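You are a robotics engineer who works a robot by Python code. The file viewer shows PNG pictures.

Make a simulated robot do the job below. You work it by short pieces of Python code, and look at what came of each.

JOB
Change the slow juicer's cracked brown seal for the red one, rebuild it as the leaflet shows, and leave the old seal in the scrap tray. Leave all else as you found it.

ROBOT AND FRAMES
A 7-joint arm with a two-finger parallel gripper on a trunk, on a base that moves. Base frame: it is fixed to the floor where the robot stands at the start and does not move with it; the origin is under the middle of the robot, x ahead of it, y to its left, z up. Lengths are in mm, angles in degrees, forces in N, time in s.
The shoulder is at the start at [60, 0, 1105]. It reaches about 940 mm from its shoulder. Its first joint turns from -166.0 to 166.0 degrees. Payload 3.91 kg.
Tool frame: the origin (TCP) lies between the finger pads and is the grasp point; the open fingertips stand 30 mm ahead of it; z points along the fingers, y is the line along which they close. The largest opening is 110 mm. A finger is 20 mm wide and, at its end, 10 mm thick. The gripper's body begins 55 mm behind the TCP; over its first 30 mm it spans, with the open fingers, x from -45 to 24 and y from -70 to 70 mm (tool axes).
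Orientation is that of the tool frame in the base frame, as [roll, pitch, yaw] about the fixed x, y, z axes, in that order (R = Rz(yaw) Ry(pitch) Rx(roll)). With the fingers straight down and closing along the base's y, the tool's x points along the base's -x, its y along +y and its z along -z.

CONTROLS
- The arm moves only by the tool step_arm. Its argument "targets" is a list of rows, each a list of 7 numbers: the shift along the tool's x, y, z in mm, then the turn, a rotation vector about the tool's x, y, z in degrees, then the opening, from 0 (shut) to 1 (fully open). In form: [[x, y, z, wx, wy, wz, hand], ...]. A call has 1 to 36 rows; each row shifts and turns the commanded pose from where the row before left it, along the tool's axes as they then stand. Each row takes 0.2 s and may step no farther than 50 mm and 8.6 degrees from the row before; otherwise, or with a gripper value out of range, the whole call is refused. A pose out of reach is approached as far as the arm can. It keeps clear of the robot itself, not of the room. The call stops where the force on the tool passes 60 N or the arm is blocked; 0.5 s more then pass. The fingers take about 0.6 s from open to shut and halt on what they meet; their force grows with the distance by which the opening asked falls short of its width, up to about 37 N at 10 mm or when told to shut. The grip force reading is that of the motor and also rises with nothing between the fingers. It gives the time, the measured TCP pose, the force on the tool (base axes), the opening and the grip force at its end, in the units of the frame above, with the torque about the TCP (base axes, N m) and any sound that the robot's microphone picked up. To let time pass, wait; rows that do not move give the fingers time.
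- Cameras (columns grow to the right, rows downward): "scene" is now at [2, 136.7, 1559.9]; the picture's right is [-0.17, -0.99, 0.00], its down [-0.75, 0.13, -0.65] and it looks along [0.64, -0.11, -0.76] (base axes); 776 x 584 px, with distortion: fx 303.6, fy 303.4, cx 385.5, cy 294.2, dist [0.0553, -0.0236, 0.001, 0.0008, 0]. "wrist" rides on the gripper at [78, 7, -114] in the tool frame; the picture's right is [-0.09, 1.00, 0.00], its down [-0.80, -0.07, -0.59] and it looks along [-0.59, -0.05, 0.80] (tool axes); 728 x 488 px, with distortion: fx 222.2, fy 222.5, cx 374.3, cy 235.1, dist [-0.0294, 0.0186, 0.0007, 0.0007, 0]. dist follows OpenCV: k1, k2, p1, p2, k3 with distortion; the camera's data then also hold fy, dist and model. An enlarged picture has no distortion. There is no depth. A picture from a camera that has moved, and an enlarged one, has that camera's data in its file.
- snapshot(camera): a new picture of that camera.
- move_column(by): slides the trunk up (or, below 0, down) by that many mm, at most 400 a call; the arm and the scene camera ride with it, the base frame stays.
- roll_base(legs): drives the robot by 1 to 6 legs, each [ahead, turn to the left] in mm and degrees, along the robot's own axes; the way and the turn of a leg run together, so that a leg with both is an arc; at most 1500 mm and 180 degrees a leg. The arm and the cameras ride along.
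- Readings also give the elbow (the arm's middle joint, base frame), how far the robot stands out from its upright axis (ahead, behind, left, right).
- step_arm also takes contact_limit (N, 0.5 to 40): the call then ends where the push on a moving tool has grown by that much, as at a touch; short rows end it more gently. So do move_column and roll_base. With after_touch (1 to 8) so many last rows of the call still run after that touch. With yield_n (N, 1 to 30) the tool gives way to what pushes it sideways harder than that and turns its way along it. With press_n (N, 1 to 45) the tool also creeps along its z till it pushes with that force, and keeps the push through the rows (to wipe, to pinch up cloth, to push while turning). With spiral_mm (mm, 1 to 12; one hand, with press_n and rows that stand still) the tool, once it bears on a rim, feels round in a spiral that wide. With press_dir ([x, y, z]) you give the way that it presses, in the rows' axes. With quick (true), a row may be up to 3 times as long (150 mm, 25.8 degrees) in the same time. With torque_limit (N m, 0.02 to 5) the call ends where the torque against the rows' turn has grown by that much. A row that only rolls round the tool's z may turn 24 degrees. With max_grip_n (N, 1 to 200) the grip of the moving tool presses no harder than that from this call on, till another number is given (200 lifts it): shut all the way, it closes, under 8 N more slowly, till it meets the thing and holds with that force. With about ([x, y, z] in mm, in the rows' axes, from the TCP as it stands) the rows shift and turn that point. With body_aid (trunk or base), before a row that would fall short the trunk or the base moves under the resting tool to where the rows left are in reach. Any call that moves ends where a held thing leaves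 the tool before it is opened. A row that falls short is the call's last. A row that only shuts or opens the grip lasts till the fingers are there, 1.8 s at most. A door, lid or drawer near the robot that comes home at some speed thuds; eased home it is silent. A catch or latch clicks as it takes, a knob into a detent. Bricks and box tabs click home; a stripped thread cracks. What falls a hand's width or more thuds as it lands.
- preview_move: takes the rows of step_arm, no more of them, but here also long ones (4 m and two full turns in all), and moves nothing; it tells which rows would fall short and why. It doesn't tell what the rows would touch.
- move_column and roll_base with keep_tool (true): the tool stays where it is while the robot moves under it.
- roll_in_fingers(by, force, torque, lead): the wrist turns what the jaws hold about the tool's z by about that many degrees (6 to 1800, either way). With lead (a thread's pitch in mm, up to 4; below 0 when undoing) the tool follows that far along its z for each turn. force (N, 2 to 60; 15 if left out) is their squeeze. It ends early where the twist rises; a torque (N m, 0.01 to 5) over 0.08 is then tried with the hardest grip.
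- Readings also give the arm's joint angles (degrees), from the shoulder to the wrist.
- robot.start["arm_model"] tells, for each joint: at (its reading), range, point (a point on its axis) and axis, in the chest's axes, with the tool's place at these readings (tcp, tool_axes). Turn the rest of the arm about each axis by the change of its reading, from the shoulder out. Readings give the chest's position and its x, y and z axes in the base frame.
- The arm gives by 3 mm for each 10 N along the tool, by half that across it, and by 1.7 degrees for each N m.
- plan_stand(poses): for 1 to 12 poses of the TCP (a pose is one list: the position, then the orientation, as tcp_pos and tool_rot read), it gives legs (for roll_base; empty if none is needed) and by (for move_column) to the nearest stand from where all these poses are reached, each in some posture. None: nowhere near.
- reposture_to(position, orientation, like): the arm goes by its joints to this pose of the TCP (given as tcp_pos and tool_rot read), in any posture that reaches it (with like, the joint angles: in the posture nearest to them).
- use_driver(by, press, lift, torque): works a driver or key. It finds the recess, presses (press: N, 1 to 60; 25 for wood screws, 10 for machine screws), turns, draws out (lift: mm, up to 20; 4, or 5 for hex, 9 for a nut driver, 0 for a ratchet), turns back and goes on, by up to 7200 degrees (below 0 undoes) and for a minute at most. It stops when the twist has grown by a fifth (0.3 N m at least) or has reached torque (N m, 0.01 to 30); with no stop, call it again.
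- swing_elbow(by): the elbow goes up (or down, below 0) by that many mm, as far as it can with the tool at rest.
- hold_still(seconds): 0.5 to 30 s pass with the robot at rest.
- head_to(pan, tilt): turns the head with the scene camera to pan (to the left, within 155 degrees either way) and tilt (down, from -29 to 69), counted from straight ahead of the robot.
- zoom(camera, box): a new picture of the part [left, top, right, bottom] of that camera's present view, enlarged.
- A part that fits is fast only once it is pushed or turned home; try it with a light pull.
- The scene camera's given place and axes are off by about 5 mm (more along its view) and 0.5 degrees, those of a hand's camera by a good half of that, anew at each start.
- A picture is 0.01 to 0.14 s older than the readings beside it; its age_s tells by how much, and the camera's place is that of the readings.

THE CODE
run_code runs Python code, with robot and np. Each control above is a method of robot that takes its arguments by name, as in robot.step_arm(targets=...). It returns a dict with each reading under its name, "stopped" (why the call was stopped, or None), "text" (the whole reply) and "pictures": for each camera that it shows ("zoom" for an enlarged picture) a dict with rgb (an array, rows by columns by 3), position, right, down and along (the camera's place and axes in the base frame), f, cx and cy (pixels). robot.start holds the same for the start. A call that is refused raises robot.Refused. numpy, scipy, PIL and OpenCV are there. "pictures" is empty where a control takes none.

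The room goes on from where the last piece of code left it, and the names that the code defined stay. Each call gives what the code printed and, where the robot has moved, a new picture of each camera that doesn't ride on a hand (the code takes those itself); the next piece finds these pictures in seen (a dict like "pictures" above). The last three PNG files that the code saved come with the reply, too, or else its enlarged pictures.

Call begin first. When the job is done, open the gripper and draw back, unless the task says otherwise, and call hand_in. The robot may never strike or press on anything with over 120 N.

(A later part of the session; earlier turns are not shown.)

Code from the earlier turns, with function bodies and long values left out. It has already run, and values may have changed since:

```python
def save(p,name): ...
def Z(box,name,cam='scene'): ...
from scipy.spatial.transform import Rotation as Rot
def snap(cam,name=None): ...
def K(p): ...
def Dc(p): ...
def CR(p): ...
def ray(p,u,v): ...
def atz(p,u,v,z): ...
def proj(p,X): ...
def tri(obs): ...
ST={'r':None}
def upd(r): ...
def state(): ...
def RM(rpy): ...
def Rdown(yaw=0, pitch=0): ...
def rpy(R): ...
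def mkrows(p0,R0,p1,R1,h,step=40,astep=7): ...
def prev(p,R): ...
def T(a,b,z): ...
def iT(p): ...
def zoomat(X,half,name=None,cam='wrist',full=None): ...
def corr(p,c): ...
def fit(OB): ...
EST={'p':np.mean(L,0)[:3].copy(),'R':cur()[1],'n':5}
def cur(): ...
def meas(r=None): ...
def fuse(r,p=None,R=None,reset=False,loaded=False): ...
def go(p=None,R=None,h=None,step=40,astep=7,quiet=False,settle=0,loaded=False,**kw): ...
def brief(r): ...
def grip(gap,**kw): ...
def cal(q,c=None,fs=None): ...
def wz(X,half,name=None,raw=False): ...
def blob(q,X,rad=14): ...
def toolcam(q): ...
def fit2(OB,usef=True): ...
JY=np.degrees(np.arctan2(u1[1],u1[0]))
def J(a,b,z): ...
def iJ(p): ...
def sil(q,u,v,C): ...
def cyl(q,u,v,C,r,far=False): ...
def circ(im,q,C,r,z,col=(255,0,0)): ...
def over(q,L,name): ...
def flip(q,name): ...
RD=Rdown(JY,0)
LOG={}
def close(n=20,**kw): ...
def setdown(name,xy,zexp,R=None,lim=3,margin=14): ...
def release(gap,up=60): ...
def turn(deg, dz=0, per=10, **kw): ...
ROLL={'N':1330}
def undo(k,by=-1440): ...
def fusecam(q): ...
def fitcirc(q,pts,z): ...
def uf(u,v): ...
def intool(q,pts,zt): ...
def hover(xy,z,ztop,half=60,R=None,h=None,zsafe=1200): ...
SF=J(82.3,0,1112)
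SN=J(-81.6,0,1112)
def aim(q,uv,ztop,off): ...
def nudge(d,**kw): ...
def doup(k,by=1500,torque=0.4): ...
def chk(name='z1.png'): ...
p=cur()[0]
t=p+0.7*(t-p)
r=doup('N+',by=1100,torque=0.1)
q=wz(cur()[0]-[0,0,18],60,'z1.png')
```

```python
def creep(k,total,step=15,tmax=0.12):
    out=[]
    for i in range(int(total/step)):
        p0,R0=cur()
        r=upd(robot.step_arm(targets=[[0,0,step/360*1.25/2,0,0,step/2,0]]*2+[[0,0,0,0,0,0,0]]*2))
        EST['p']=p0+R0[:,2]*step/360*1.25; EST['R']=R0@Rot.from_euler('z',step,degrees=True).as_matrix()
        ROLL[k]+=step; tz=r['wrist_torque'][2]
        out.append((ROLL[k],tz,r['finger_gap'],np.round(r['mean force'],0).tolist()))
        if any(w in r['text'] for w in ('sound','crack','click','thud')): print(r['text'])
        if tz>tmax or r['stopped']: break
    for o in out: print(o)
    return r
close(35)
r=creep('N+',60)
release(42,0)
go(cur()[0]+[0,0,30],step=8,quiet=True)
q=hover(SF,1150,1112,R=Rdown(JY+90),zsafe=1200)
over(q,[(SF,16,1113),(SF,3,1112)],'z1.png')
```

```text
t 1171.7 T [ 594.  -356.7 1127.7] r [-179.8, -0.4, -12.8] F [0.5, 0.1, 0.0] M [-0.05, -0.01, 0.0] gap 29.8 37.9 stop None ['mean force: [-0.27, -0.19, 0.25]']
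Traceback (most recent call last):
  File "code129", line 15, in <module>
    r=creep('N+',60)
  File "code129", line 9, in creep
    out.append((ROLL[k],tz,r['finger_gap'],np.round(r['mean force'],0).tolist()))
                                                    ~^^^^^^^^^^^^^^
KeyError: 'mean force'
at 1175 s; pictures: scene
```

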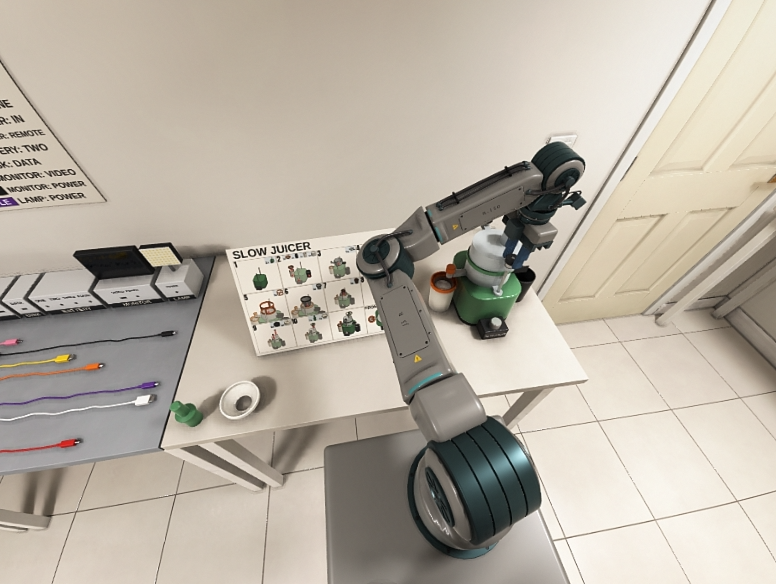

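```python
print(ST['r']['text']); print(ROLL); print(iT(np.array(ST['r']['elbow'])))
```

```text
time_s: 1175.4
tcp_pos: [659.7, -211.7, 1127.9]
tool_rot: [-179.3, 0.3, -68.3]
force: [1.6, 0.4, 0.6]
wrist_torque: [0.21, -0.27, -0.03]
finger_gap: 29.8
finger_force: 36.7
joint angles: [-13.6, 89.5, -115.4, 102.0, 84.6, 115.2, 172.1]
elbow: [545.9, 87.3, 1185.3]
out of reach, approached as far as the arm can: row 2 (row 2: joint 6, 7 at its end (1 is at the shoulder); short by 0.0 mm and 4.0 degrees)
joints allow a turn about the tool's z of: [0.0, -360.0]
trunk travel left (down, up): [-607.0, 3.0]
robot x, y, heading: [132.9, -73.2, 13.4]
stands out: [537.0, 250.0, 258.0, 361.0]
chest position: [135.7, -71.7, 1163.6]
chest axes: [[0.9729, 0.2311, -0.0003], [-0.2311, 0.9729, -0.0001], [0.0003, 0.0002, 1.0]]
head pan, tilt: [-9.6, 49.6]
{'N': 1510.0, 'F': 1450.0, 'F+': 1278.0, 'N+': 1385.0}
[ 551.41  -39.66 1185.3 ]
at 1175 s; pictures: none, as the robot has not moved
```

```python
ROLL['N+']=1380
fuse(ST['r'],reset=True)
release(44,0)
go(cur()[0]+[0,0,25],step=8)
turn(-90,per=15)
r=upd(robot.swing_elbow(by=250)); brief(r); print(r['joint angles'],iT(np.array(r['elbow'])))
def room(): 
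    j=ST['r']['joint angles']; print('joints',j,'elbow',iT(np.array(ST['r']['elbow']))); return j[6]
```

```text
t 1176.4 T [ 593.5 -358.3 1127.8] r [-179.7, 0.2, -68.9] F [-0.9, 0.0, -0.4] M [-0.02, -0.01, -0.01] gap 43.9 0.0 stop None ['mean force: [0.76, -0.02, 0.52]']
t 1177.6 T [ 591.3 -355.7 1153.7] r [-179.7, 0.2, -68.9] F [-0.2, 0.3, 0.7] M [0.01, 0.03, -0.03] gap 43.9 0.0 stop None 
t 1179.3 T [ 593.2 -355.5 1152.7] r [-179.7, -0.6, 21.4] F [-0.3, -0.3, 0.0] M [0.02, -0.01, 0.01] gap 43.9 0.2 stop None ['mean force: [-0.53, 0.03, 0.36]']
t 1181.5 T [ 592.5 -358.4 1153.2] r [-179.8, -0.5, 21.3] F [-1.0, 0.1, -0.1] M [0.0, -0.04, 0.0] gap 43.9 0.0 stop None ['out of reach, approached as far as the arm can: row 1']
[11.1, 22.4, -26.7, 100.1, 12.1, 59.9, 130.2] [ 345.6  -149.47 1498.8 ]
at 1182 s; pictures: scene
```

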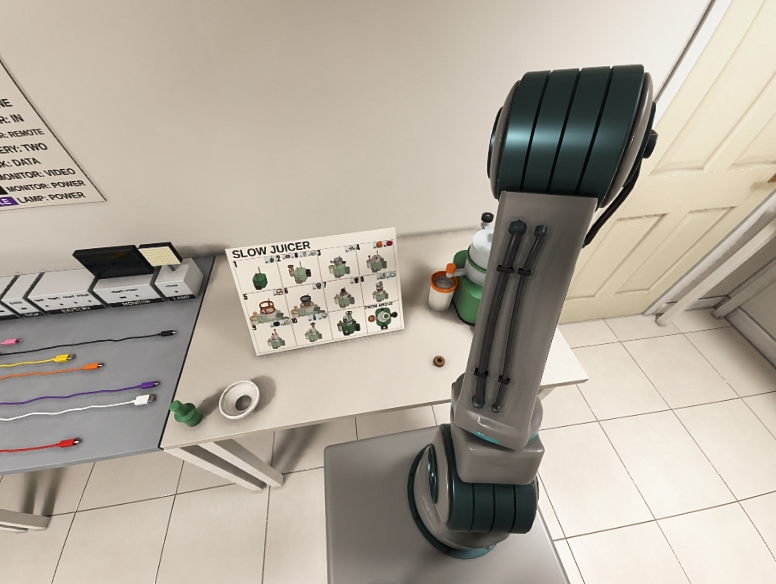

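```python
fuse(ST['r'],reset=True)
go(cur()[0]+[0,0,50],quiet=True)
turn(-180,per=20); room()
q=hover(SF,1150,1112,R=Rdown(JY+90),zsafe=1200); room()
over(q,[(SF,16,1113),(SF,3,1112)],'z1.png')
```

```text
t 1184.8 T [ 594.  -358.  1203.9] r [179.9, 0.3, -158.5] F [0.3, 0.3, -0.6] M [-0.02, -0.04, -0.02] gap 43.9 0.1 stop None ['mean force: [-0.34, 0.14, -0.19]']
joints [34.3, 18.2, 3.2, 95.1, -0.8, 66.6, -39.1] elbow [ 304.5  -185.02 1512.9 ]
t 1189.8 T [ 758.7 -358.4 1149.9] r [180.0, 0.0, -77.5] F [-0.3, -1.1, 0.3] M [-0.01, 0.0, 0.02] gap 43.9 0.0 stop None ['mean force: [0.02, 0.31, -0.4]']
joints [33.1, 44.9, 18.0, 61.4, -13.2, 75.6, -105.9] elbow [ 426.7  -251.69 1407.8 ]
at 1190 s; pictures: scene, z1.png
```

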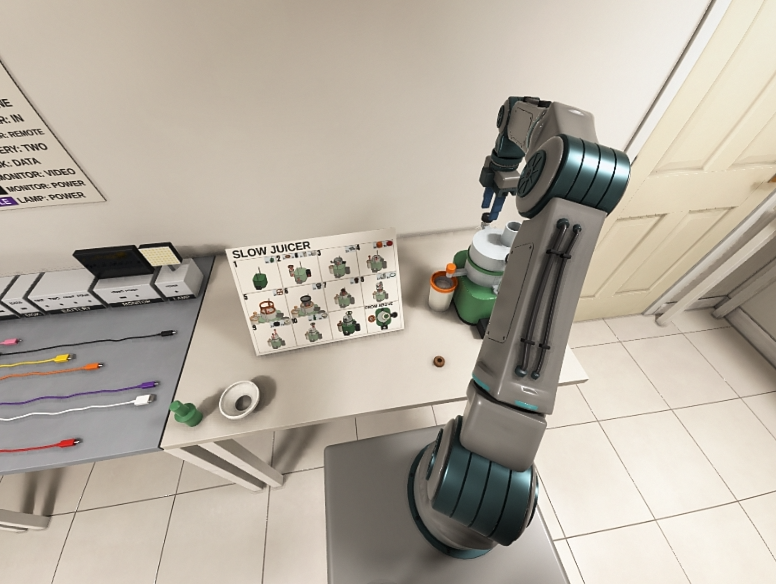

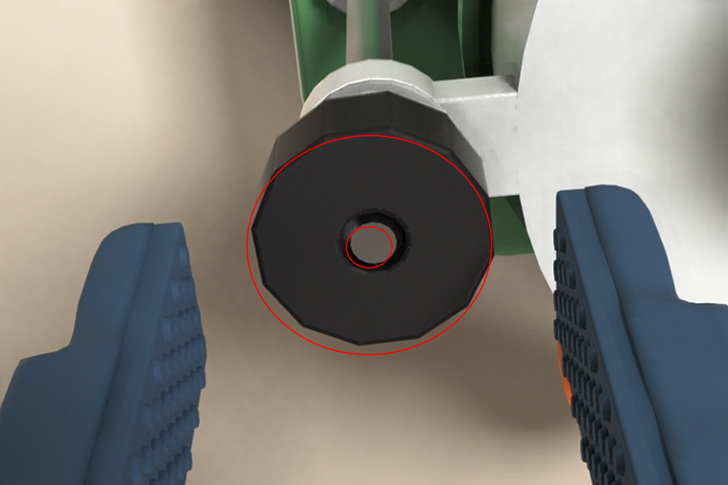

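```python
def creep(k,total,step=15,tmax=0.12):
    out=[]
    for i in range(int(total/step)):
        if ST['r']['joint angles'][6]>140: print('wrist near end'); break
        p0,R0=cur()
        r=upd(robot.step_arm(targets=[[0,0,step/360*1.25/2,0,0,step/2,0]]*2+[[0,0,0,0,0,0,0]]*2))
        EST['p']=p0+R0[:,2]*step/360*1.25; EST['R']=R0@Rot.from_euler('z',step,degrees=True).as_matrix()
        ROLL[k]+=step; tz=r['wrist_torque'][2]
        out.append((ROLL[k],tz,r['tool_rot'][2],r['finger_gap'],r['force']))
        if any(w in r['text'] for w in ('sound','crack','click','thud')): print(r['text'])
        if tz>tmax or r['stopped']: break
    for o in out: print(o)
    return r
t=aim(q,(372.5,243.5),1112,(0,0)); p=cur()[0]; t=p+0.7*(t-p)
go([t[0],t[1],1128],step=6,settle=1,contact_limit=5)
close(35)
r=creep('F+',135)
q=wz(cur()[0]-[0,0,18],60,'z1.png')
```

```text
target [  81.76   -0.47 1112.  ] move [-0.64 -0.56]
t 1191.2 T [ 758.4 -359.5 1127.3] r [179.9, 0.0, -77.5] F [0.2, -0.2, -0.6] M [0.0, 0.02, -0.04] gap 43.9 0.0 stop None 
t 1192.2 T [ 758.9 -359.5 1127.3] r [180.0, 0.0, -77.5] F [-0.3, 0.2, 1.0] M [-0.03, 0.02, 0.04] gap 30.1 37.2 stop None ['mean force: [0.3, 0.04, 0.29]']
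(1293.0, 0.05, -92.3, 30.1, [3.8, -0.3, 0.9])
(1308.0, 0.04, -107.6, 30.1, [3.9, 0.7, 0.0])
(1323.0, 0.02, -122.7, 30.1, [2.3, 2.8, 0.9])
(1338.0, 0.05, -137.8, 30.1, [4.3, 0.9, 0.5])
(1353.0, 0.03, -152.9, 30.1, [3.1, 0.8, 0.7])
(1368.0, 0.0, -167.8, 30.1, [2.7, 0.2, 0.4])
(1383.0, 0.03, 177.1, 30.1, [2.4, -0.4, -0.5])
(1398.0, 0.01, 162.2, 30.1, [1.6, 0.1, 0.8])
(1413.0, 0.08, 147.4, 30.1, [2.8, -0.1, -0.2])
at 1200 s; pictures: scene, z1.png
```

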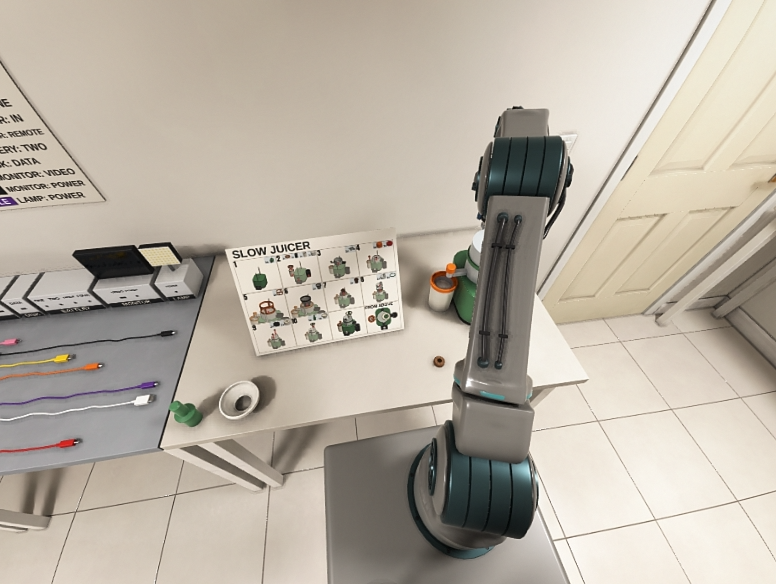

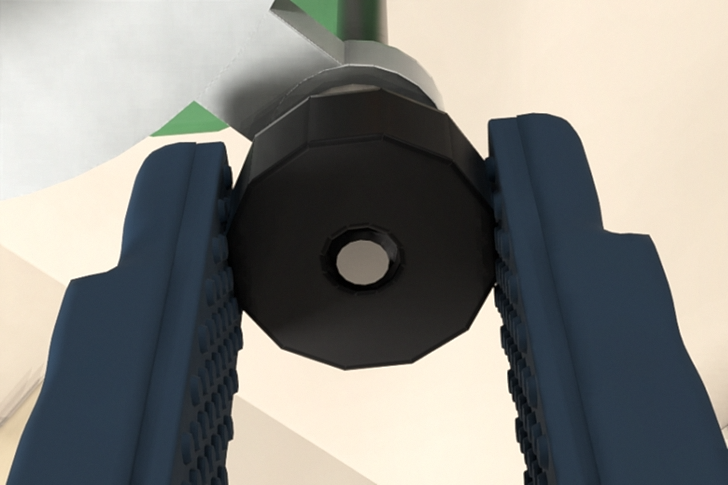

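```python
r=creep('F+',45,step=5,tmax=0.11)
release(42,0)
go(cur()[0]+[0,0,30],step=8,quiet=True)
q=hover(SN,1150,1112,R=Rdown(JY+39),zsafe=1200); room()
over(q,[(SN,16,1113),(SN,3,1112)],'z1.png')
```

```text
(1418.0, 0.1, 142.6, 30.1, [3.7, -1.3, -0.3])
(1423.0, 0.07, 137.6, 30.1, [2.2, -1.2, 0.9])
(1428.0, 0.06, 132.7, 30.1, [2.9, -3.5, -0.6])
(1433.0, 0.09, 127.6, 30.1, [3.4, -1.4, 0.4])
(1438.0, 0.12, 122.8, 30.1, [3.9, -1.5, 0.5])
t 1205.9 T [ 758.4 -358.4 1126. ] r [-179.5, 0.1, 122.6] F [-0.5, 0.1, 0.0] M [-0.01, -0.02, 0.01] gap 42.1 0.0 stop None ['mean force: [0.88, -0.29, -0.05]']
t 1213.5 T [ 594.5 -355.2 1149.1] r [-179.9, 0.2, -128.6] F [0.0, -0.1, 1.5] M [0.02, -0.03, 0.0] gap 42.1 0.0 stop None ['mean force: [-0.09, 0.13, -0.18]']
joints [33.8, 21.0, 2.7, 100.2, -1.0, 58.6, -68.9] elbow [ 319.86 -192.63 1503.9 ]
at 1214 s; pictures: scene, z1.png
```

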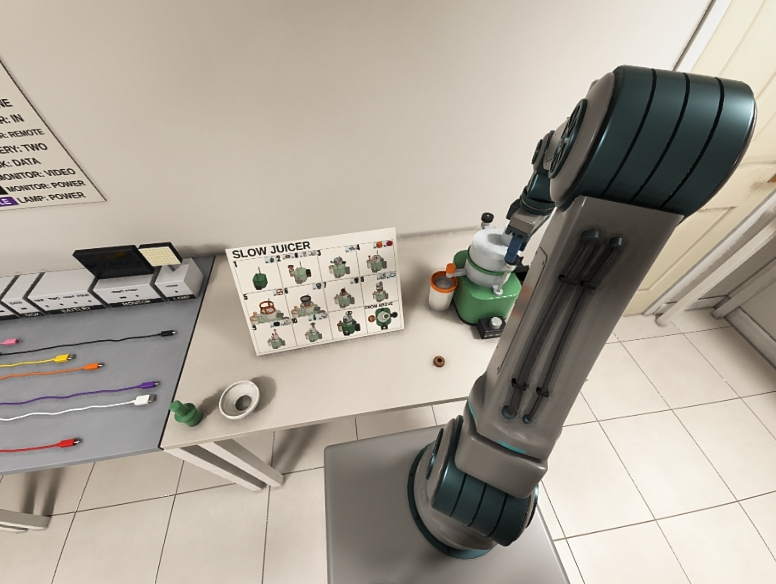

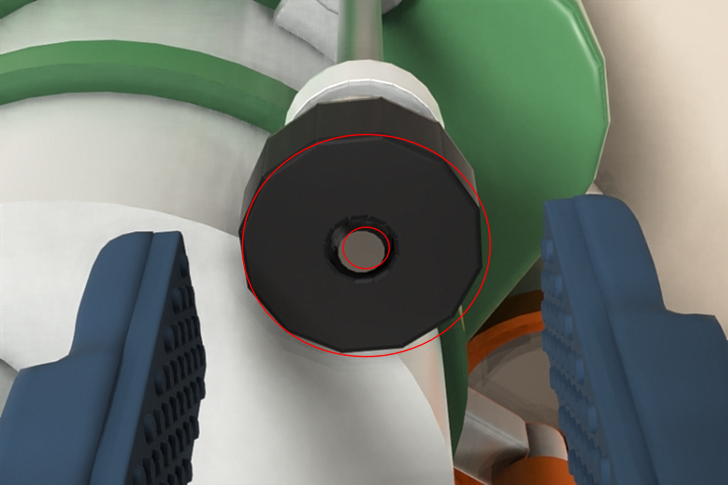

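```python
t=aim(q,(361.5,251),1112,(0,0)); p=cur()[0]; t=p+0.7*(t-p)
go([t[0],t[1],1128],step=6,settle=1,contact_limit=5)
close(35)
r=creep('N+',120,step=10,tmax=0.2)
q=wz(cur()[0]-[0,0,18],60,'z1.png')
```

```text
target [ -80.9    -0.16 1112.  ] move [ 0.67 -0.4 ]
t 1214.8 T [ 593.8 -357.2 1127.3] r [-179.8, 0.2, -128.6] F [-0.8, 0.6, 0.3] M [0.01, 0.0, 0.0] gap 42.1 0.1 stop None 
t 1215.8 T [ 594.3 -357.5 1127.4] r [-179.8, 0.1, -128.6] F [3.4, -1.0, 0.9] M [0.01, 0.05, -0.01] gap 30.1 36.9 stop None ['mean force: [1.77, -0.33, 0.29]']
(1390, 0.07, -138.5, 30.1, [2.7, -0.4, 0.7])
(1400, 0.1, -148.6, 30.1, [3.5, -1.4, 0.2])
(1410, 0.1, -158.5, 30.1, [5.4, -2.1, 0.1])
(1420, 0.14, -168.4, 30.1, [5.4, -2.3, -0.8])
(1430, 0.15, -178.2, 30.1, [5.7, -3.1, -0.2])
(1440, 0.12, 171.9, 30.1, [5.8, -3.5, 0.0])
(1450, 0.19, 161.9, 30.1, [5.1, -3.6, 0.0])
(1460, 0.2, 151.7, 30.1, [3.6, -5.0, -0.2])
(1470, 0.18, 141.7, 30.1, [3.7, -5.3, 0.8])
(1480, 0.2, 131.7, 30.1, [2.1, -4.8, 0.2])
(1490, 0.21, 121.7, 30.1, [3.0, -6.1, 0.5])
at 1226 s; pictures: scene, z1.png
```

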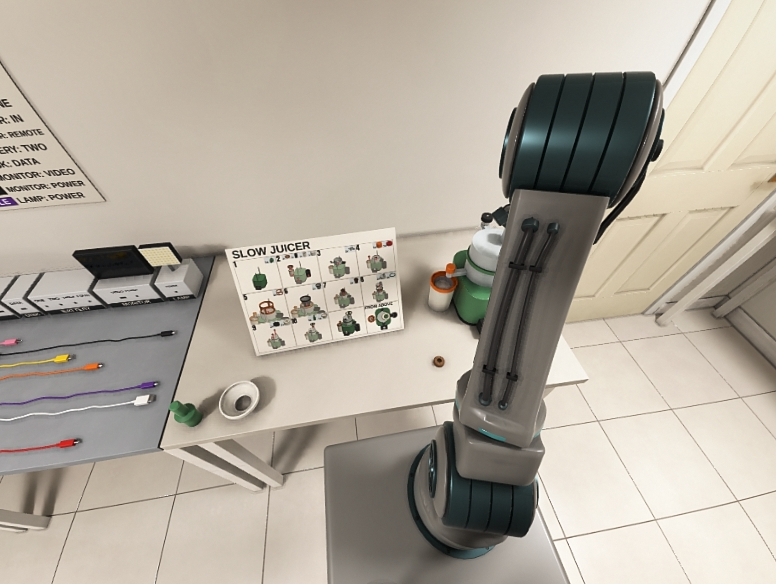

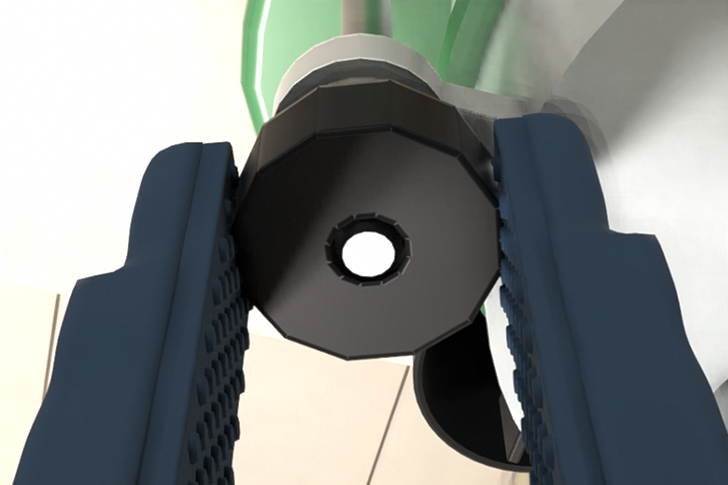

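```python
release(42,0); fuse(ST['r'],reset=True)
go(cur()[0]+[0,0,30],step=8,quiet=True)
q=hover(SF,1150,1112,R=Rdown(JY+50),zsafe=1200); room()
over(q,[(SF,16,1113),(SF,3,1112)],'z1.png')
b=blob(q,SF) if False else None
```

```text
t 1228.0 T [ 594.  -359.1 1127.7] r [-179.7, 0.1, 121.6] F [-0.3, -0.4, 0.6] M [-0.02, -0.05, -0.04] gap 41.8 0.1 stop None ['mean force: [0.04, -0.12, 0.12]']
t 1236.0 T [ 758.9 -358.6 1150.2] r [180.0, 0.2, -117.7] F [-0.4, -0.9, 0.4] M [-0.02, -0.02, -0.03] gap 41.8 0.0 stop None ['mean force: [-0.07, -0.12, 0.16]']
joints [26.6, 43.8, 5.1, 61.5, -3.6, 74.7, -70.9] elbow [ 437.1  -224.44 1412.4 ]
at 1236 s; pictures: scene, z1.png
```

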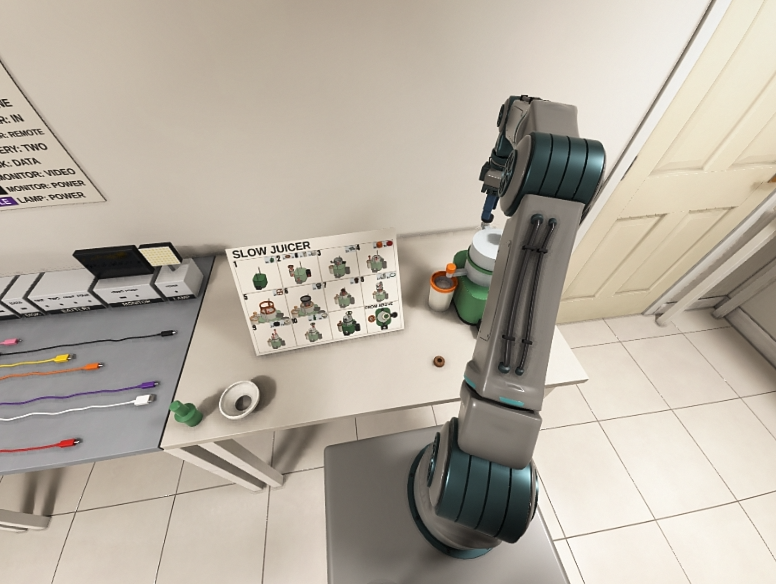

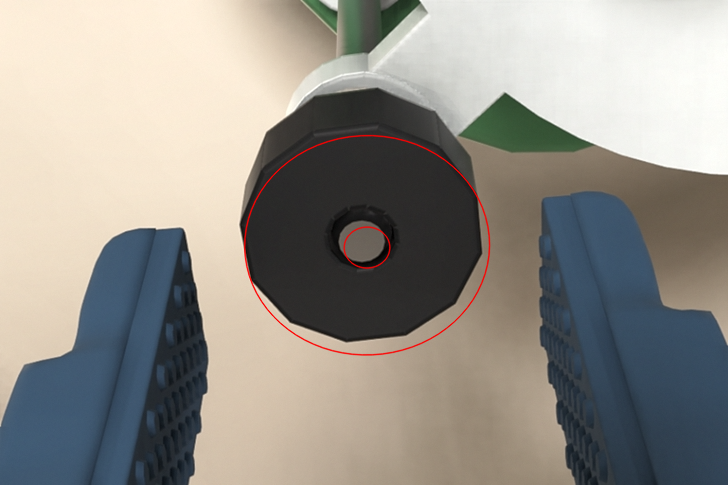

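```python
t=aim(q,(361.5,241),1112,(0,0)); p=cur()[0]; t=p+0.7*(t-p)
go([t[0],t[1],1128],step=6,settle=1,contact_limit=5)
close(35)
r=creep('F+',150,step=10,tmax=0.29)
q=wz(cur()[0]-[0,0,18],60,'z1.png')
```

```text
target [  82.11   -1.11 1112.  ] move [-0.31 -1.16]
t 1237.6 T [ 757.9 -359.7 1128.7] r [180.0, 0.2, -117.7] F [-0.3, -0.6, -0.5] M [-0.01, 0.0, 0.0] gap 41.8 0.0 stop None 
t 1238.8 T [ 757.7 -360.1 1128.9] r [-179.9, 0.2, -117.7] F [-1.0, 0.9, 1.0] M [-0.01, 0.04, 0.04] gap 29.8 36.9 stop None ['mean force: [-0.32, 0.27, -0.21]']
(1448.0, 0.13, -127.3, 29.8, [-0.7, -0.5, 0.3])
(1458.0, 0.17, -137.2, 29.8, [-3.0, -0.3, -0.4])
(1468.0, 0.19, -147.4, 29.8, [-4.1, 0.0, -0.6])
(1478.0, 0.24, -157.4, 29.8, [-3.1, -0.1, -0.3])
(1488.0, 0.23, -167.1, 29.8, [-2.9, -0.7, -0.3])
(1498.0, 0.24, -177.4, 29.8, [-4.5, -0.3, 0.4])
(1508.0, 0.22, 172.7, 29.8, [-3.3, 1.0, 0.0])
(1518.0, 0.27, 162.8, 29.8, [-4.8, 0.9, 0.5])
(1528.0, 0.24, 152.9, 29.8, [-5.2, 0.0, 1.2])
(1538.0, 0.27, 143.1, 29.8, [-4.9, 1.7, 1.1])
(1548.0, 0.31, 133.2, 29.8, [-3.4, 0.0, 0.4])
at 1249 s; pictures: scene, z1.png
```

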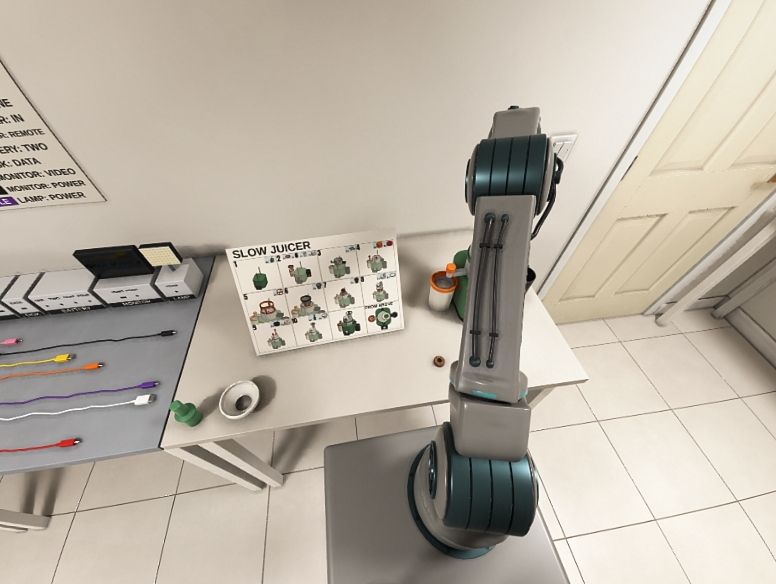

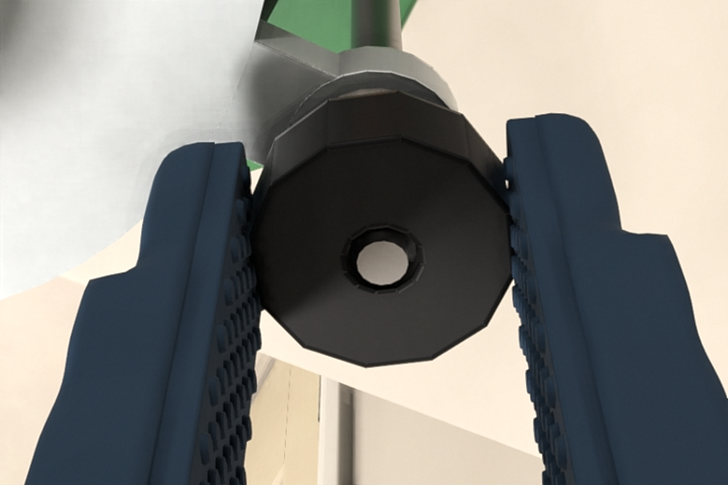

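```python
release(42,0); fuse(ST['r'],reset=True)
go(cur()[0]+[0,0,30],step=8,quiet=True)
q=hover(SN,1150,1112,R=Rdown(JY+19),zsafe=1200); room()
over(q,[(SN,16,1113),(SN,3,1112)],'z1.png')
```

```text
t 1249.7 T [ 757.8 -360.6 1128.1] r [-179.9, 0.6, 132.5] F [0.2, 0.0, 1.1] M [0.02, -0.02, -0.04] gap 42.2 0.0 stop None ['mean force: [-1.26, 0.36, 0.36]']
t 1256.6 T [ 595.4 -357.1 1149.9] r [179.9, 0.1, -148.8] F [0.4, 0.1, 0.4] M [0.0, 0.01, 0.02] gap 42.2 0.0 stop None ['mean force: [0.03, 0.2, 0.22]']
joints [28.1, 21.2, -4.7, 99.9, 2.2, 59.0, -51.5] elbow [ 327.63 -184.49 1503.6 ]
at 1257 s; pictures: scene, z1.png
```

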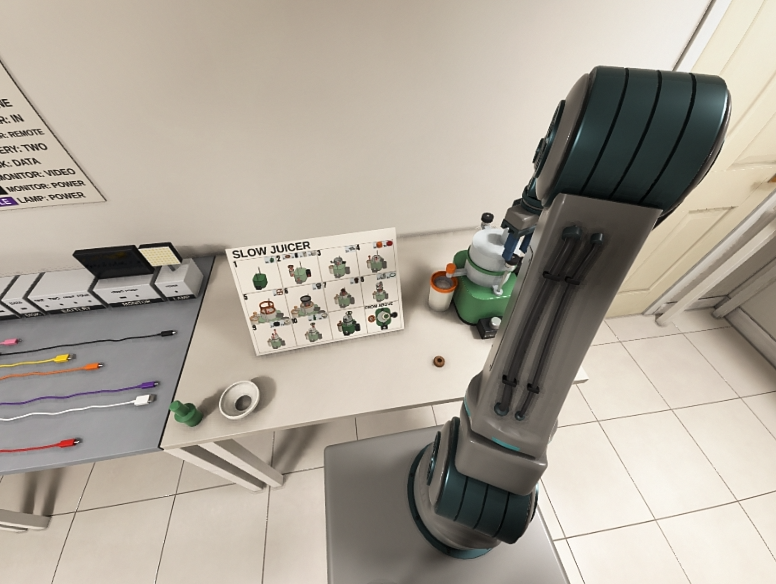

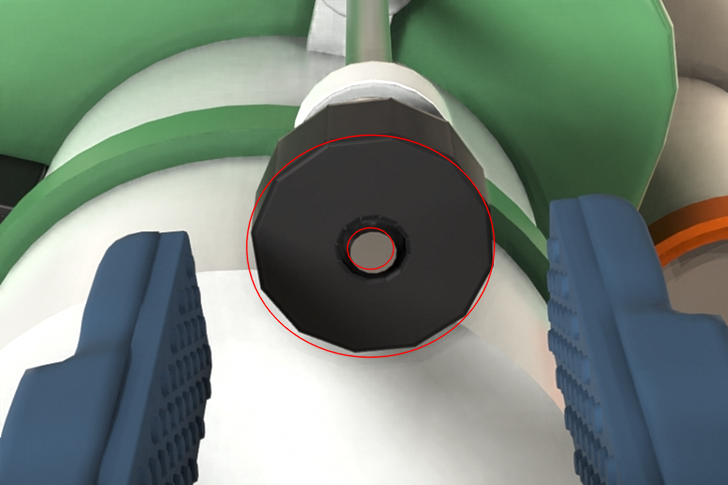

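```python
t=aim(q,(373.5,252),1112,(0,0)); p=cur()[0]; t=p+0.7*(t-p)
go([t[0],t[1],1128],step=6,settle=1,contact_limit=5)
close(35)
r=creep('N+',60,step=10,tmax=0.32)
release(42,0); fuse(ST['r'],reset=True)
go(cur()[0]+[0,0,30],step=8,quiet=True)
go(cur()[0]+[0,0,50],RD,quiet=True)
go(J(-185,-70,1210),RD,h=1,quiet=True)
go(J(-185,-70,1120),Rdown(JY+22,48),settle=2)
V6=wz(J(-20,-10,1090),130,'z1.png')
V7=wz(J(-83,0,1095),60,'z2.png')
```

```text
target [ -81.16    0.57 1112.  ] move [0.25 0.64]
t 1258.0 T [ 593.7 -355.2 1126.3] r [179.9, 0.1, -148.8] F [-0.3, 0.2, 0.1] M [0.03, 0.04, 0.01] gap 42.2 0.2 stop None 
t 1259.0 T [ 594.8 -357.1 1128.6] r [-180.0, 0.1, -148.8] F [1.2, -2.3, 0.1] M [-0.03, -0.06, 0.01] gap 30.1 37.1 stop None ['mean force: [1.1, -1.77, 0.13]']
(1500, 0.27, -157.9, 30.1, [2.3, -3.2, -0.3])
(1510, 0.27, -167.8, 30.1, [2.4, -2.9, 0.0])
(1520, 0.26, -177.8, 30.1, [2.2, -1.7, -0.2])
(1530, 0.53, 172.7, 31.1, [0.9, -2.8, -0.1])
t 1263.6 T [ 593.8 -355.8 1128.4] r [-179.9, 0.1, 171.6] F [-0.9, -0.5, -0.5] M [0.0, -0.03, 0.01] gap 41.6 0.0 stop None ['mean force: [0.29, -0.62, -0.37]']
t 1269.5 T [ 490.2 -424.4 1121.5] r [179.9, 47.8, -145.8] F [0.0, -0.5, 0.6] M [-0.01, 0.01, 0.02] gap 109.5 0.1 stop None ['mean force: [0.05, 0.32, -0.22]']
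at 1270 s; pictures: scene, z1.png, z2.png
```

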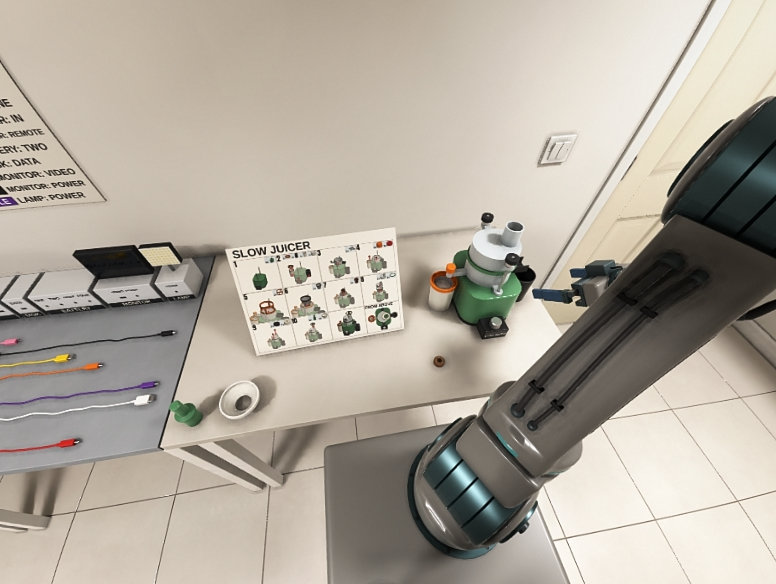

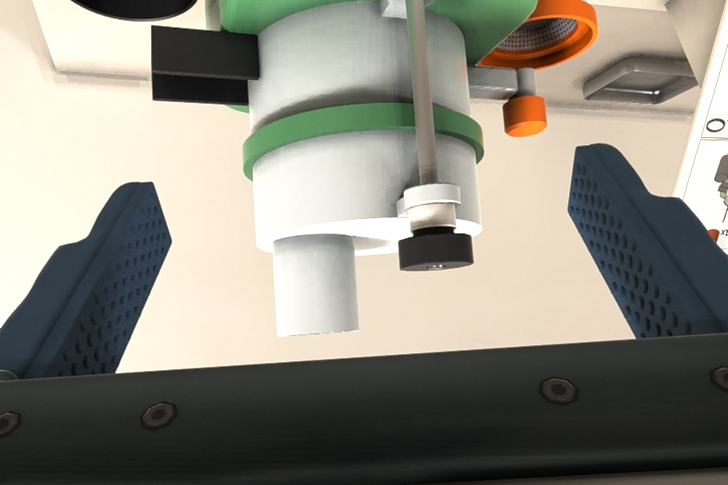

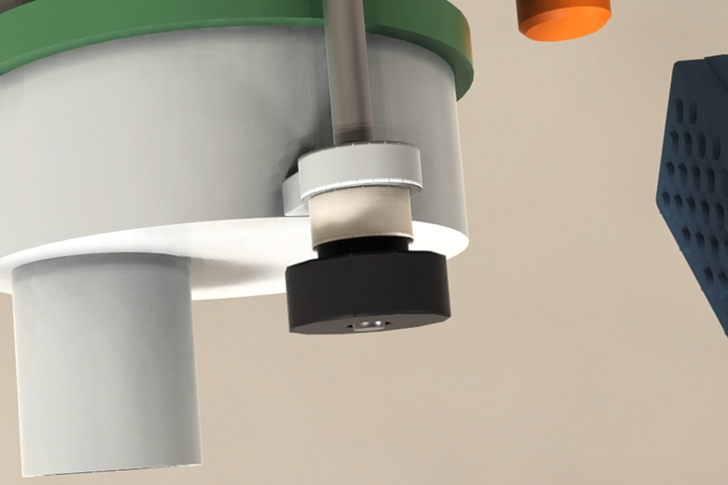

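```python
go(J(-185,-70,1215),RD,h=42/110,quiet=True)
q=hover(SF,1150,1112,R=Rdown(JY+30),zsafe=1215); room()
over(q,[(SF,16,1113),(SF,3,1112)],'z1.png')
```

```text
t 1276.1 T [ 758.8 -358.2 1149.5] r [179.9, 0.1, -137.5] F [-0.2, -0.2, 0.5] M [-0.03, 0.02, 0.01] gap 42.5 0.0 stop None ['mean force: [-0.35, 0.31, -0.08]']
joints [23.0, 43.6, -2.0, 61.9, 1.7, 74.4, -53.9] elbow [ 442.76 -213.44 1412.5 ]
at 1276 s; pictures: scene, z1.png
```

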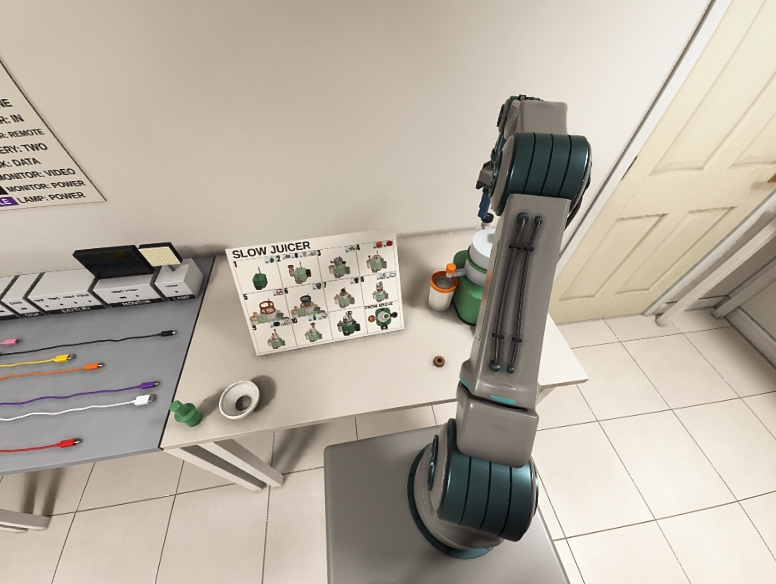

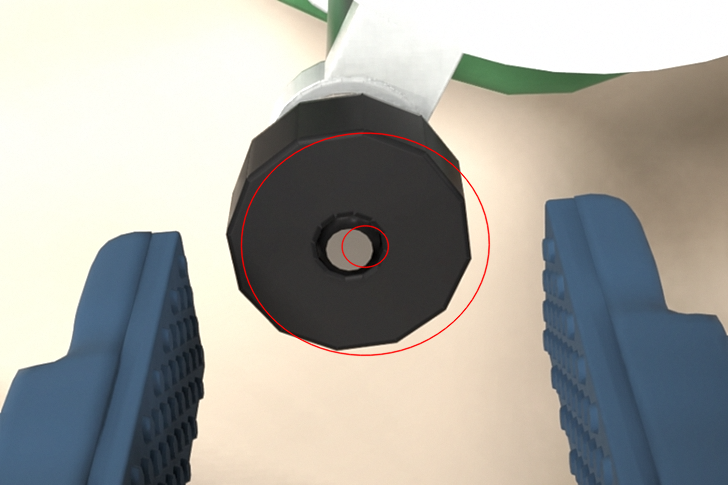

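```python
t=aim(q,(349.5,249.5),1112,(0,0)); p=cur()[0]; t=p+0.7*(t-p)
go([t[0],t[1],1135],Rdown(JY+34),step=6,settle=2,contact_limit=5)
q=wz(cur()[0]-[0,0,22],60); over(q,[(cur()[0],16,1113),(cur()[0],3,1112)],'z1.png')
go([t[0],t[1],1128],step=3,settle=1,contact_limit=5)
close(35)
r=creep('F+',100,step=5,tmax=0.42)
q=wz(cur()[0]-[0,0,18],60,'z2.png')
release(42,0); fuse(ST['r'],reset=True)
```

```text
target [  83.55   -1.61 1112.  ] move [ 1.14 -1.71]
t 1277.2 T [ 759.1 -359.3 1133.4] r [179.9, 0.2, -133.9] F [0.5, 0.2, 1.2] M [-0.03, -0.01, -0.03] gap 42.5 0.0 stop None ['mean force: [0.12, -0.02, 0.09]']
t 1278.3 T [ 761.  -360.1 1127.4] r [179.9, 0.2, -133.9] F [-0.5, 0.1, 0.6] M [0.01, 0.0, 0.02] gap 42.5 0.1 stop None 
t 1279.2 T [ 758.2 -359.5 1127.5] r [179.8, 0.2, -134.0] F [-3.4, 0.6, 1.1] M [0.05, 0.03, -0.05] gap 30.0 37.2 stop None ['mean force: [-2.33, 1.07, -0.07]']
(1553.0, 0.33, -137.9, 30.0, [-3.4, 1.2, 0.5])
(1558.0, 0.63, -142.3, 30.0, [-3.3, -0.4, 0.3])
t 1282.0 T [ 761.1 -358.4 1126.6] r [179.7, 0.3, -144.0] F [0.0, -0.3, 0.7] M [-0.02, 0.02, -0.02] gap 42.0 0.2 stop None ['mean force: [-0.78, -0.17, -0.18]']
at 1282 s; pictures: scene, z1.png, z2.png
```

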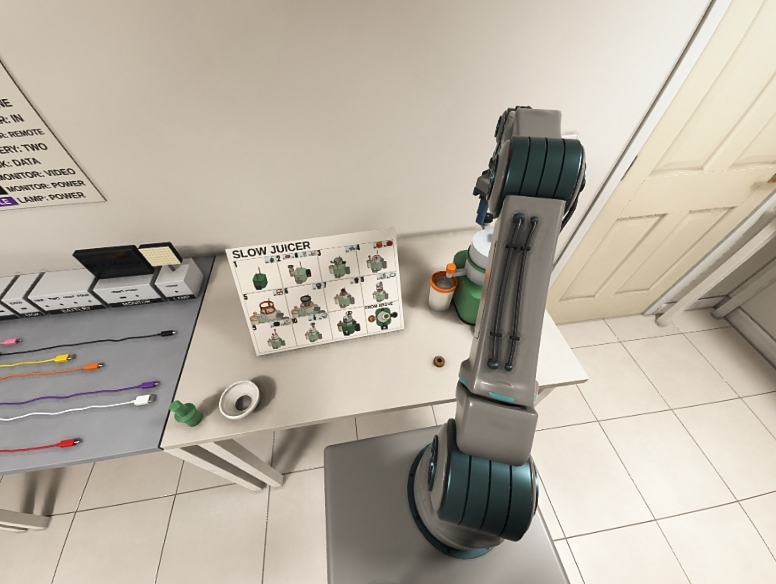

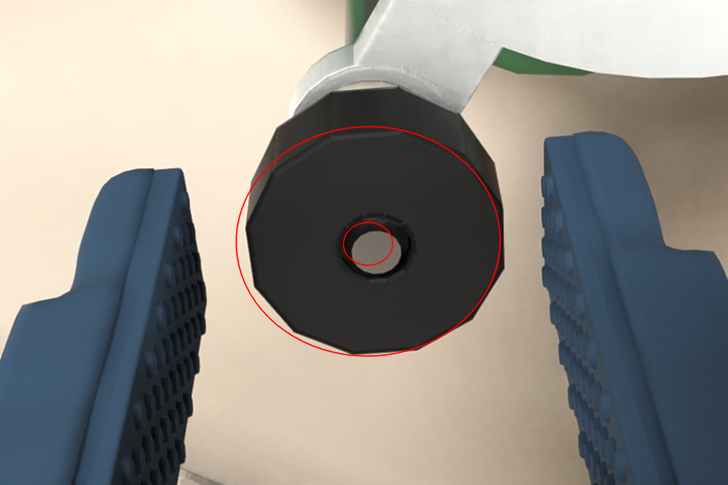

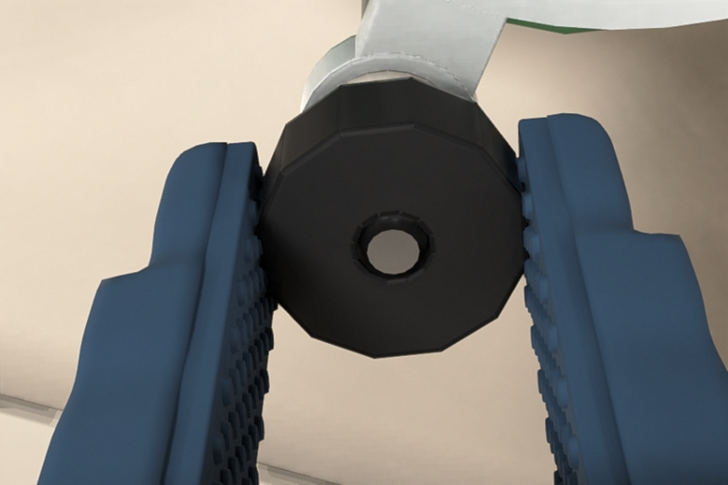

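```python
go(cur()[0]+[0,0,30],step=8,quiet=True)
go(cur()[0]+[0,0,60],RD,quiet=True)
go(T(560,-200,1220),RD,h=1,quiet=True)
X=T(450,326,0)
q=hover(X,943,890,half=110,zsafe=1200)
over(q,[(X,44.3,894.5)],'z1.png')
```

```text
t 1293.4 T [451.2 327.7 942.8] r [179.9, 0.4, -167.5] F [-0.5, 0.1, 0.6] M [0.04, -0.01, 0.0] gap 109.6 0.0 stop None ['mean force: [-0.15, 0.14, -0.27]']
at 1293 s; pictures: scene, z1.png
```

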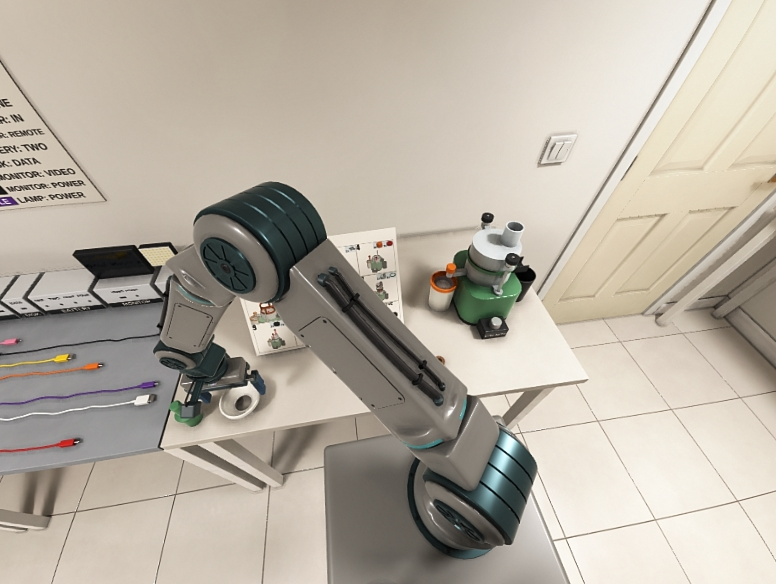

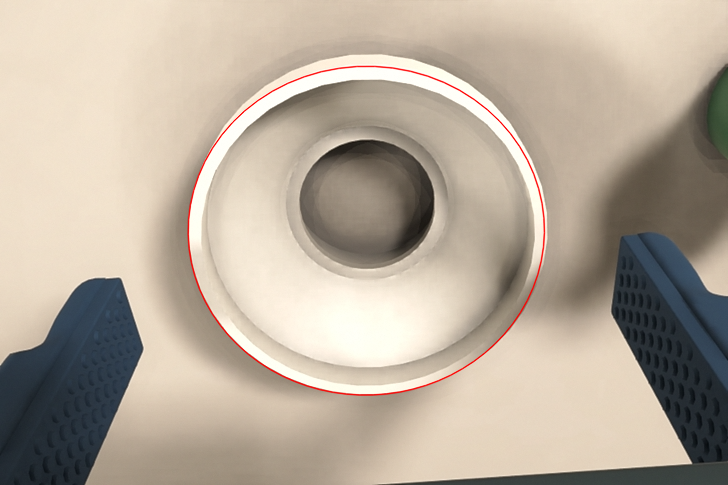

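```python
go(T(450,326.3,905.3),RD,step=6,settle=1,contact_limit=5)
close(15)
go(cur()[0]+[0,0,30],step=8,quiet=True)
go(T(470,300,1100),RD,step=30,quiet=True)
go(T(520,100,1260),RD,step=30,quiet=True)
go(J(0.7,-32.5,1260),RD,step=30,quiet=True)
go(J(0.7,-32.5,1207),RD,step=12,settle=1,quiet=True)
go(J(0.7,-32.5,1202),RD,step=2,settle=2,contact_limit=4)
q=wz(cur()[0]-[0,0,45],60,'z1.png'); FN=q
ref=LOG['funnel_pic']
q2=wz(cur()[0]-[0,0,15],110,'z2.png')
```

```text
t 1295.3 T [449.1 327.3 903.4] r [179.9, 0.4, -167.5] F [0.5, -0.9, 0.1] M [-0.02, 0.01, 0.01] gap 109.6 0.1 stop None 
t 1297.2 T [449.6 327.3 903.5] r [-179.9, -0.1, -167.6] F [0.1, -0.1, -0.4] M [0.03, 0.01, 0.0] gap 87.3 14.5 stop None ['mean force: [0.08, 0.07, 0.32]']
t 1309.0 T [ 676.6 -389.6 1202.7] r [-179.9, -0.1, -167.6] F [-0.3, 0.6, -0.1] M [-0.03, 0.0, 0.02] gap 87.3 14.1 stop None ['mean force: [0.0, -0.16, -0.38]']
at 1309 s; pictures: scene, z1.png, z2.png
```

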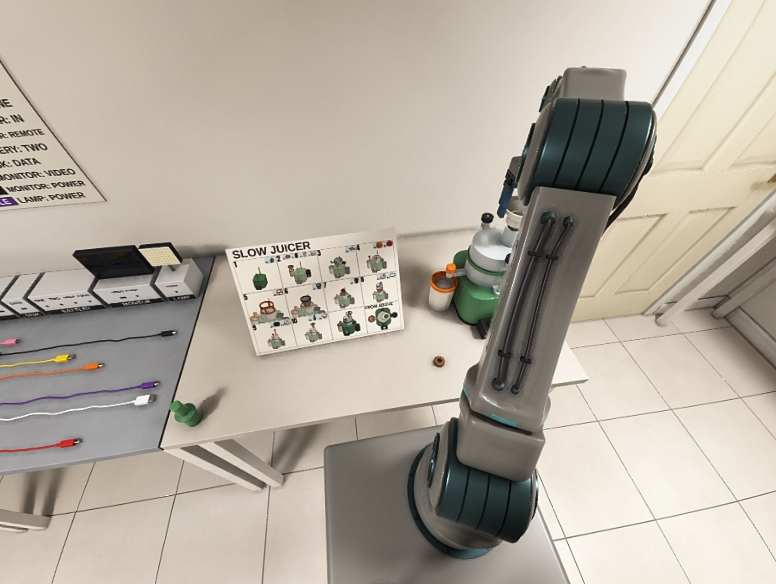

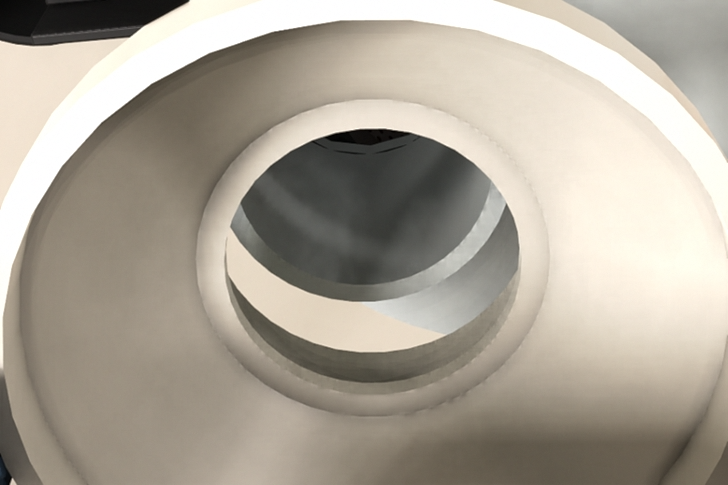

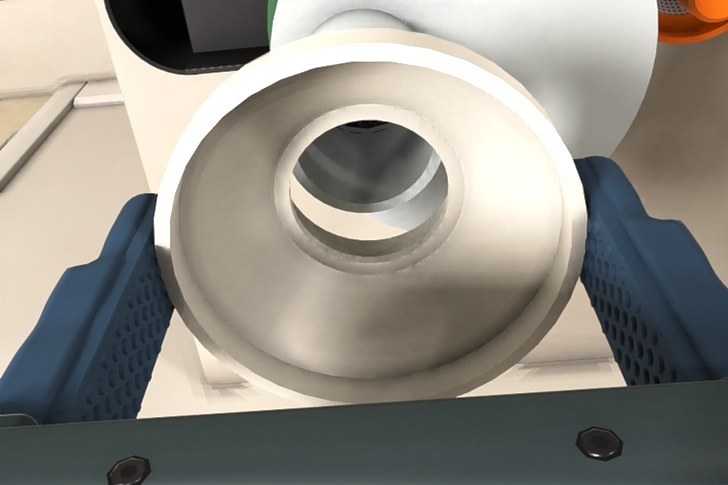

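```python
p0,R0=FN['tool']
zt=p0[2]-1135
a=intool(FN,[(232,230),(290,282),(364,301),(440,281),(490,235),(506,203)],zt); b=intool(FN,[(240,205),(290,262),(365,285),(440,258),(491,181)],zt)
s=intool(FN,[(228,275),(290,331),(368,352),(445,334),(510,282)],55)
th_=intool(FN,[(225,255),(520,252),(370,128),(280,156),(465,156)],35)
rim=intool(q2,[(154,235),(587,215),(366,43),(215,105),(520,100),(250,372),(500,365)],10)
print(a,b,s,th_,rim)
```

```text
(array([ 1.4 , -0.29]), np.float64(22.162756094603264)) (array([ 1.43, -0.44]), np.float64(19.168197158602354)) (array([0.42, 0.78]), np.float64(23.178896573200213)) (array([1.55, 0.72]), np.float64(18.809043198506647)) (array([0.65, 0.65]), np.float64(43.551349110730115))
at 1309 s; pictures: none, as the robot has not moved
```

```python
d=cur()[1]@np.array([0.8,-0.9,0])
go(cur()[0]+d-[0,0,7],RD,step=2,settle=2,contact_limit=4,loaded=True)
q=wz(cur()[0]-[0,0,45],60,'z1.png')
r=go(cur()[0]-[0,0,24],RD,step=1.5,settle=2,contact_limit=4,loaded=True)
q=wz(cur()[0]-[0,0,45],60,'z2.png')
```

```text
t 1310.4 T [ 677.4 -390.8 1195.6] r [-179.9, -0.1, -167.6] F [0.3, 0.6, -0.3] M [0.0, -0.02, -0.02] gap 87.3 14.7 stop None ['mean force: [0.03, -0.37, -0.95]']
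t 1314.3 T [ 676.7 -390.6 1175. ] r [-179.9, 0.0, -167.6] F [-0.2, 0.0, 1.0] M [0.0, 0.0, -0.02] gap 87.3 15.0 stop stopped in row 17: the force on the tool changed by as much as was asked; the commanded pose now lies on the row's line, as far along as the tool got ["stopped in row 17: the force on the tool changed by as much as was asked; the commanded pose now lies on the row's line, as far along as the tool got"]
at 1314 s; pictures: scene, z1.png, z2.png
```

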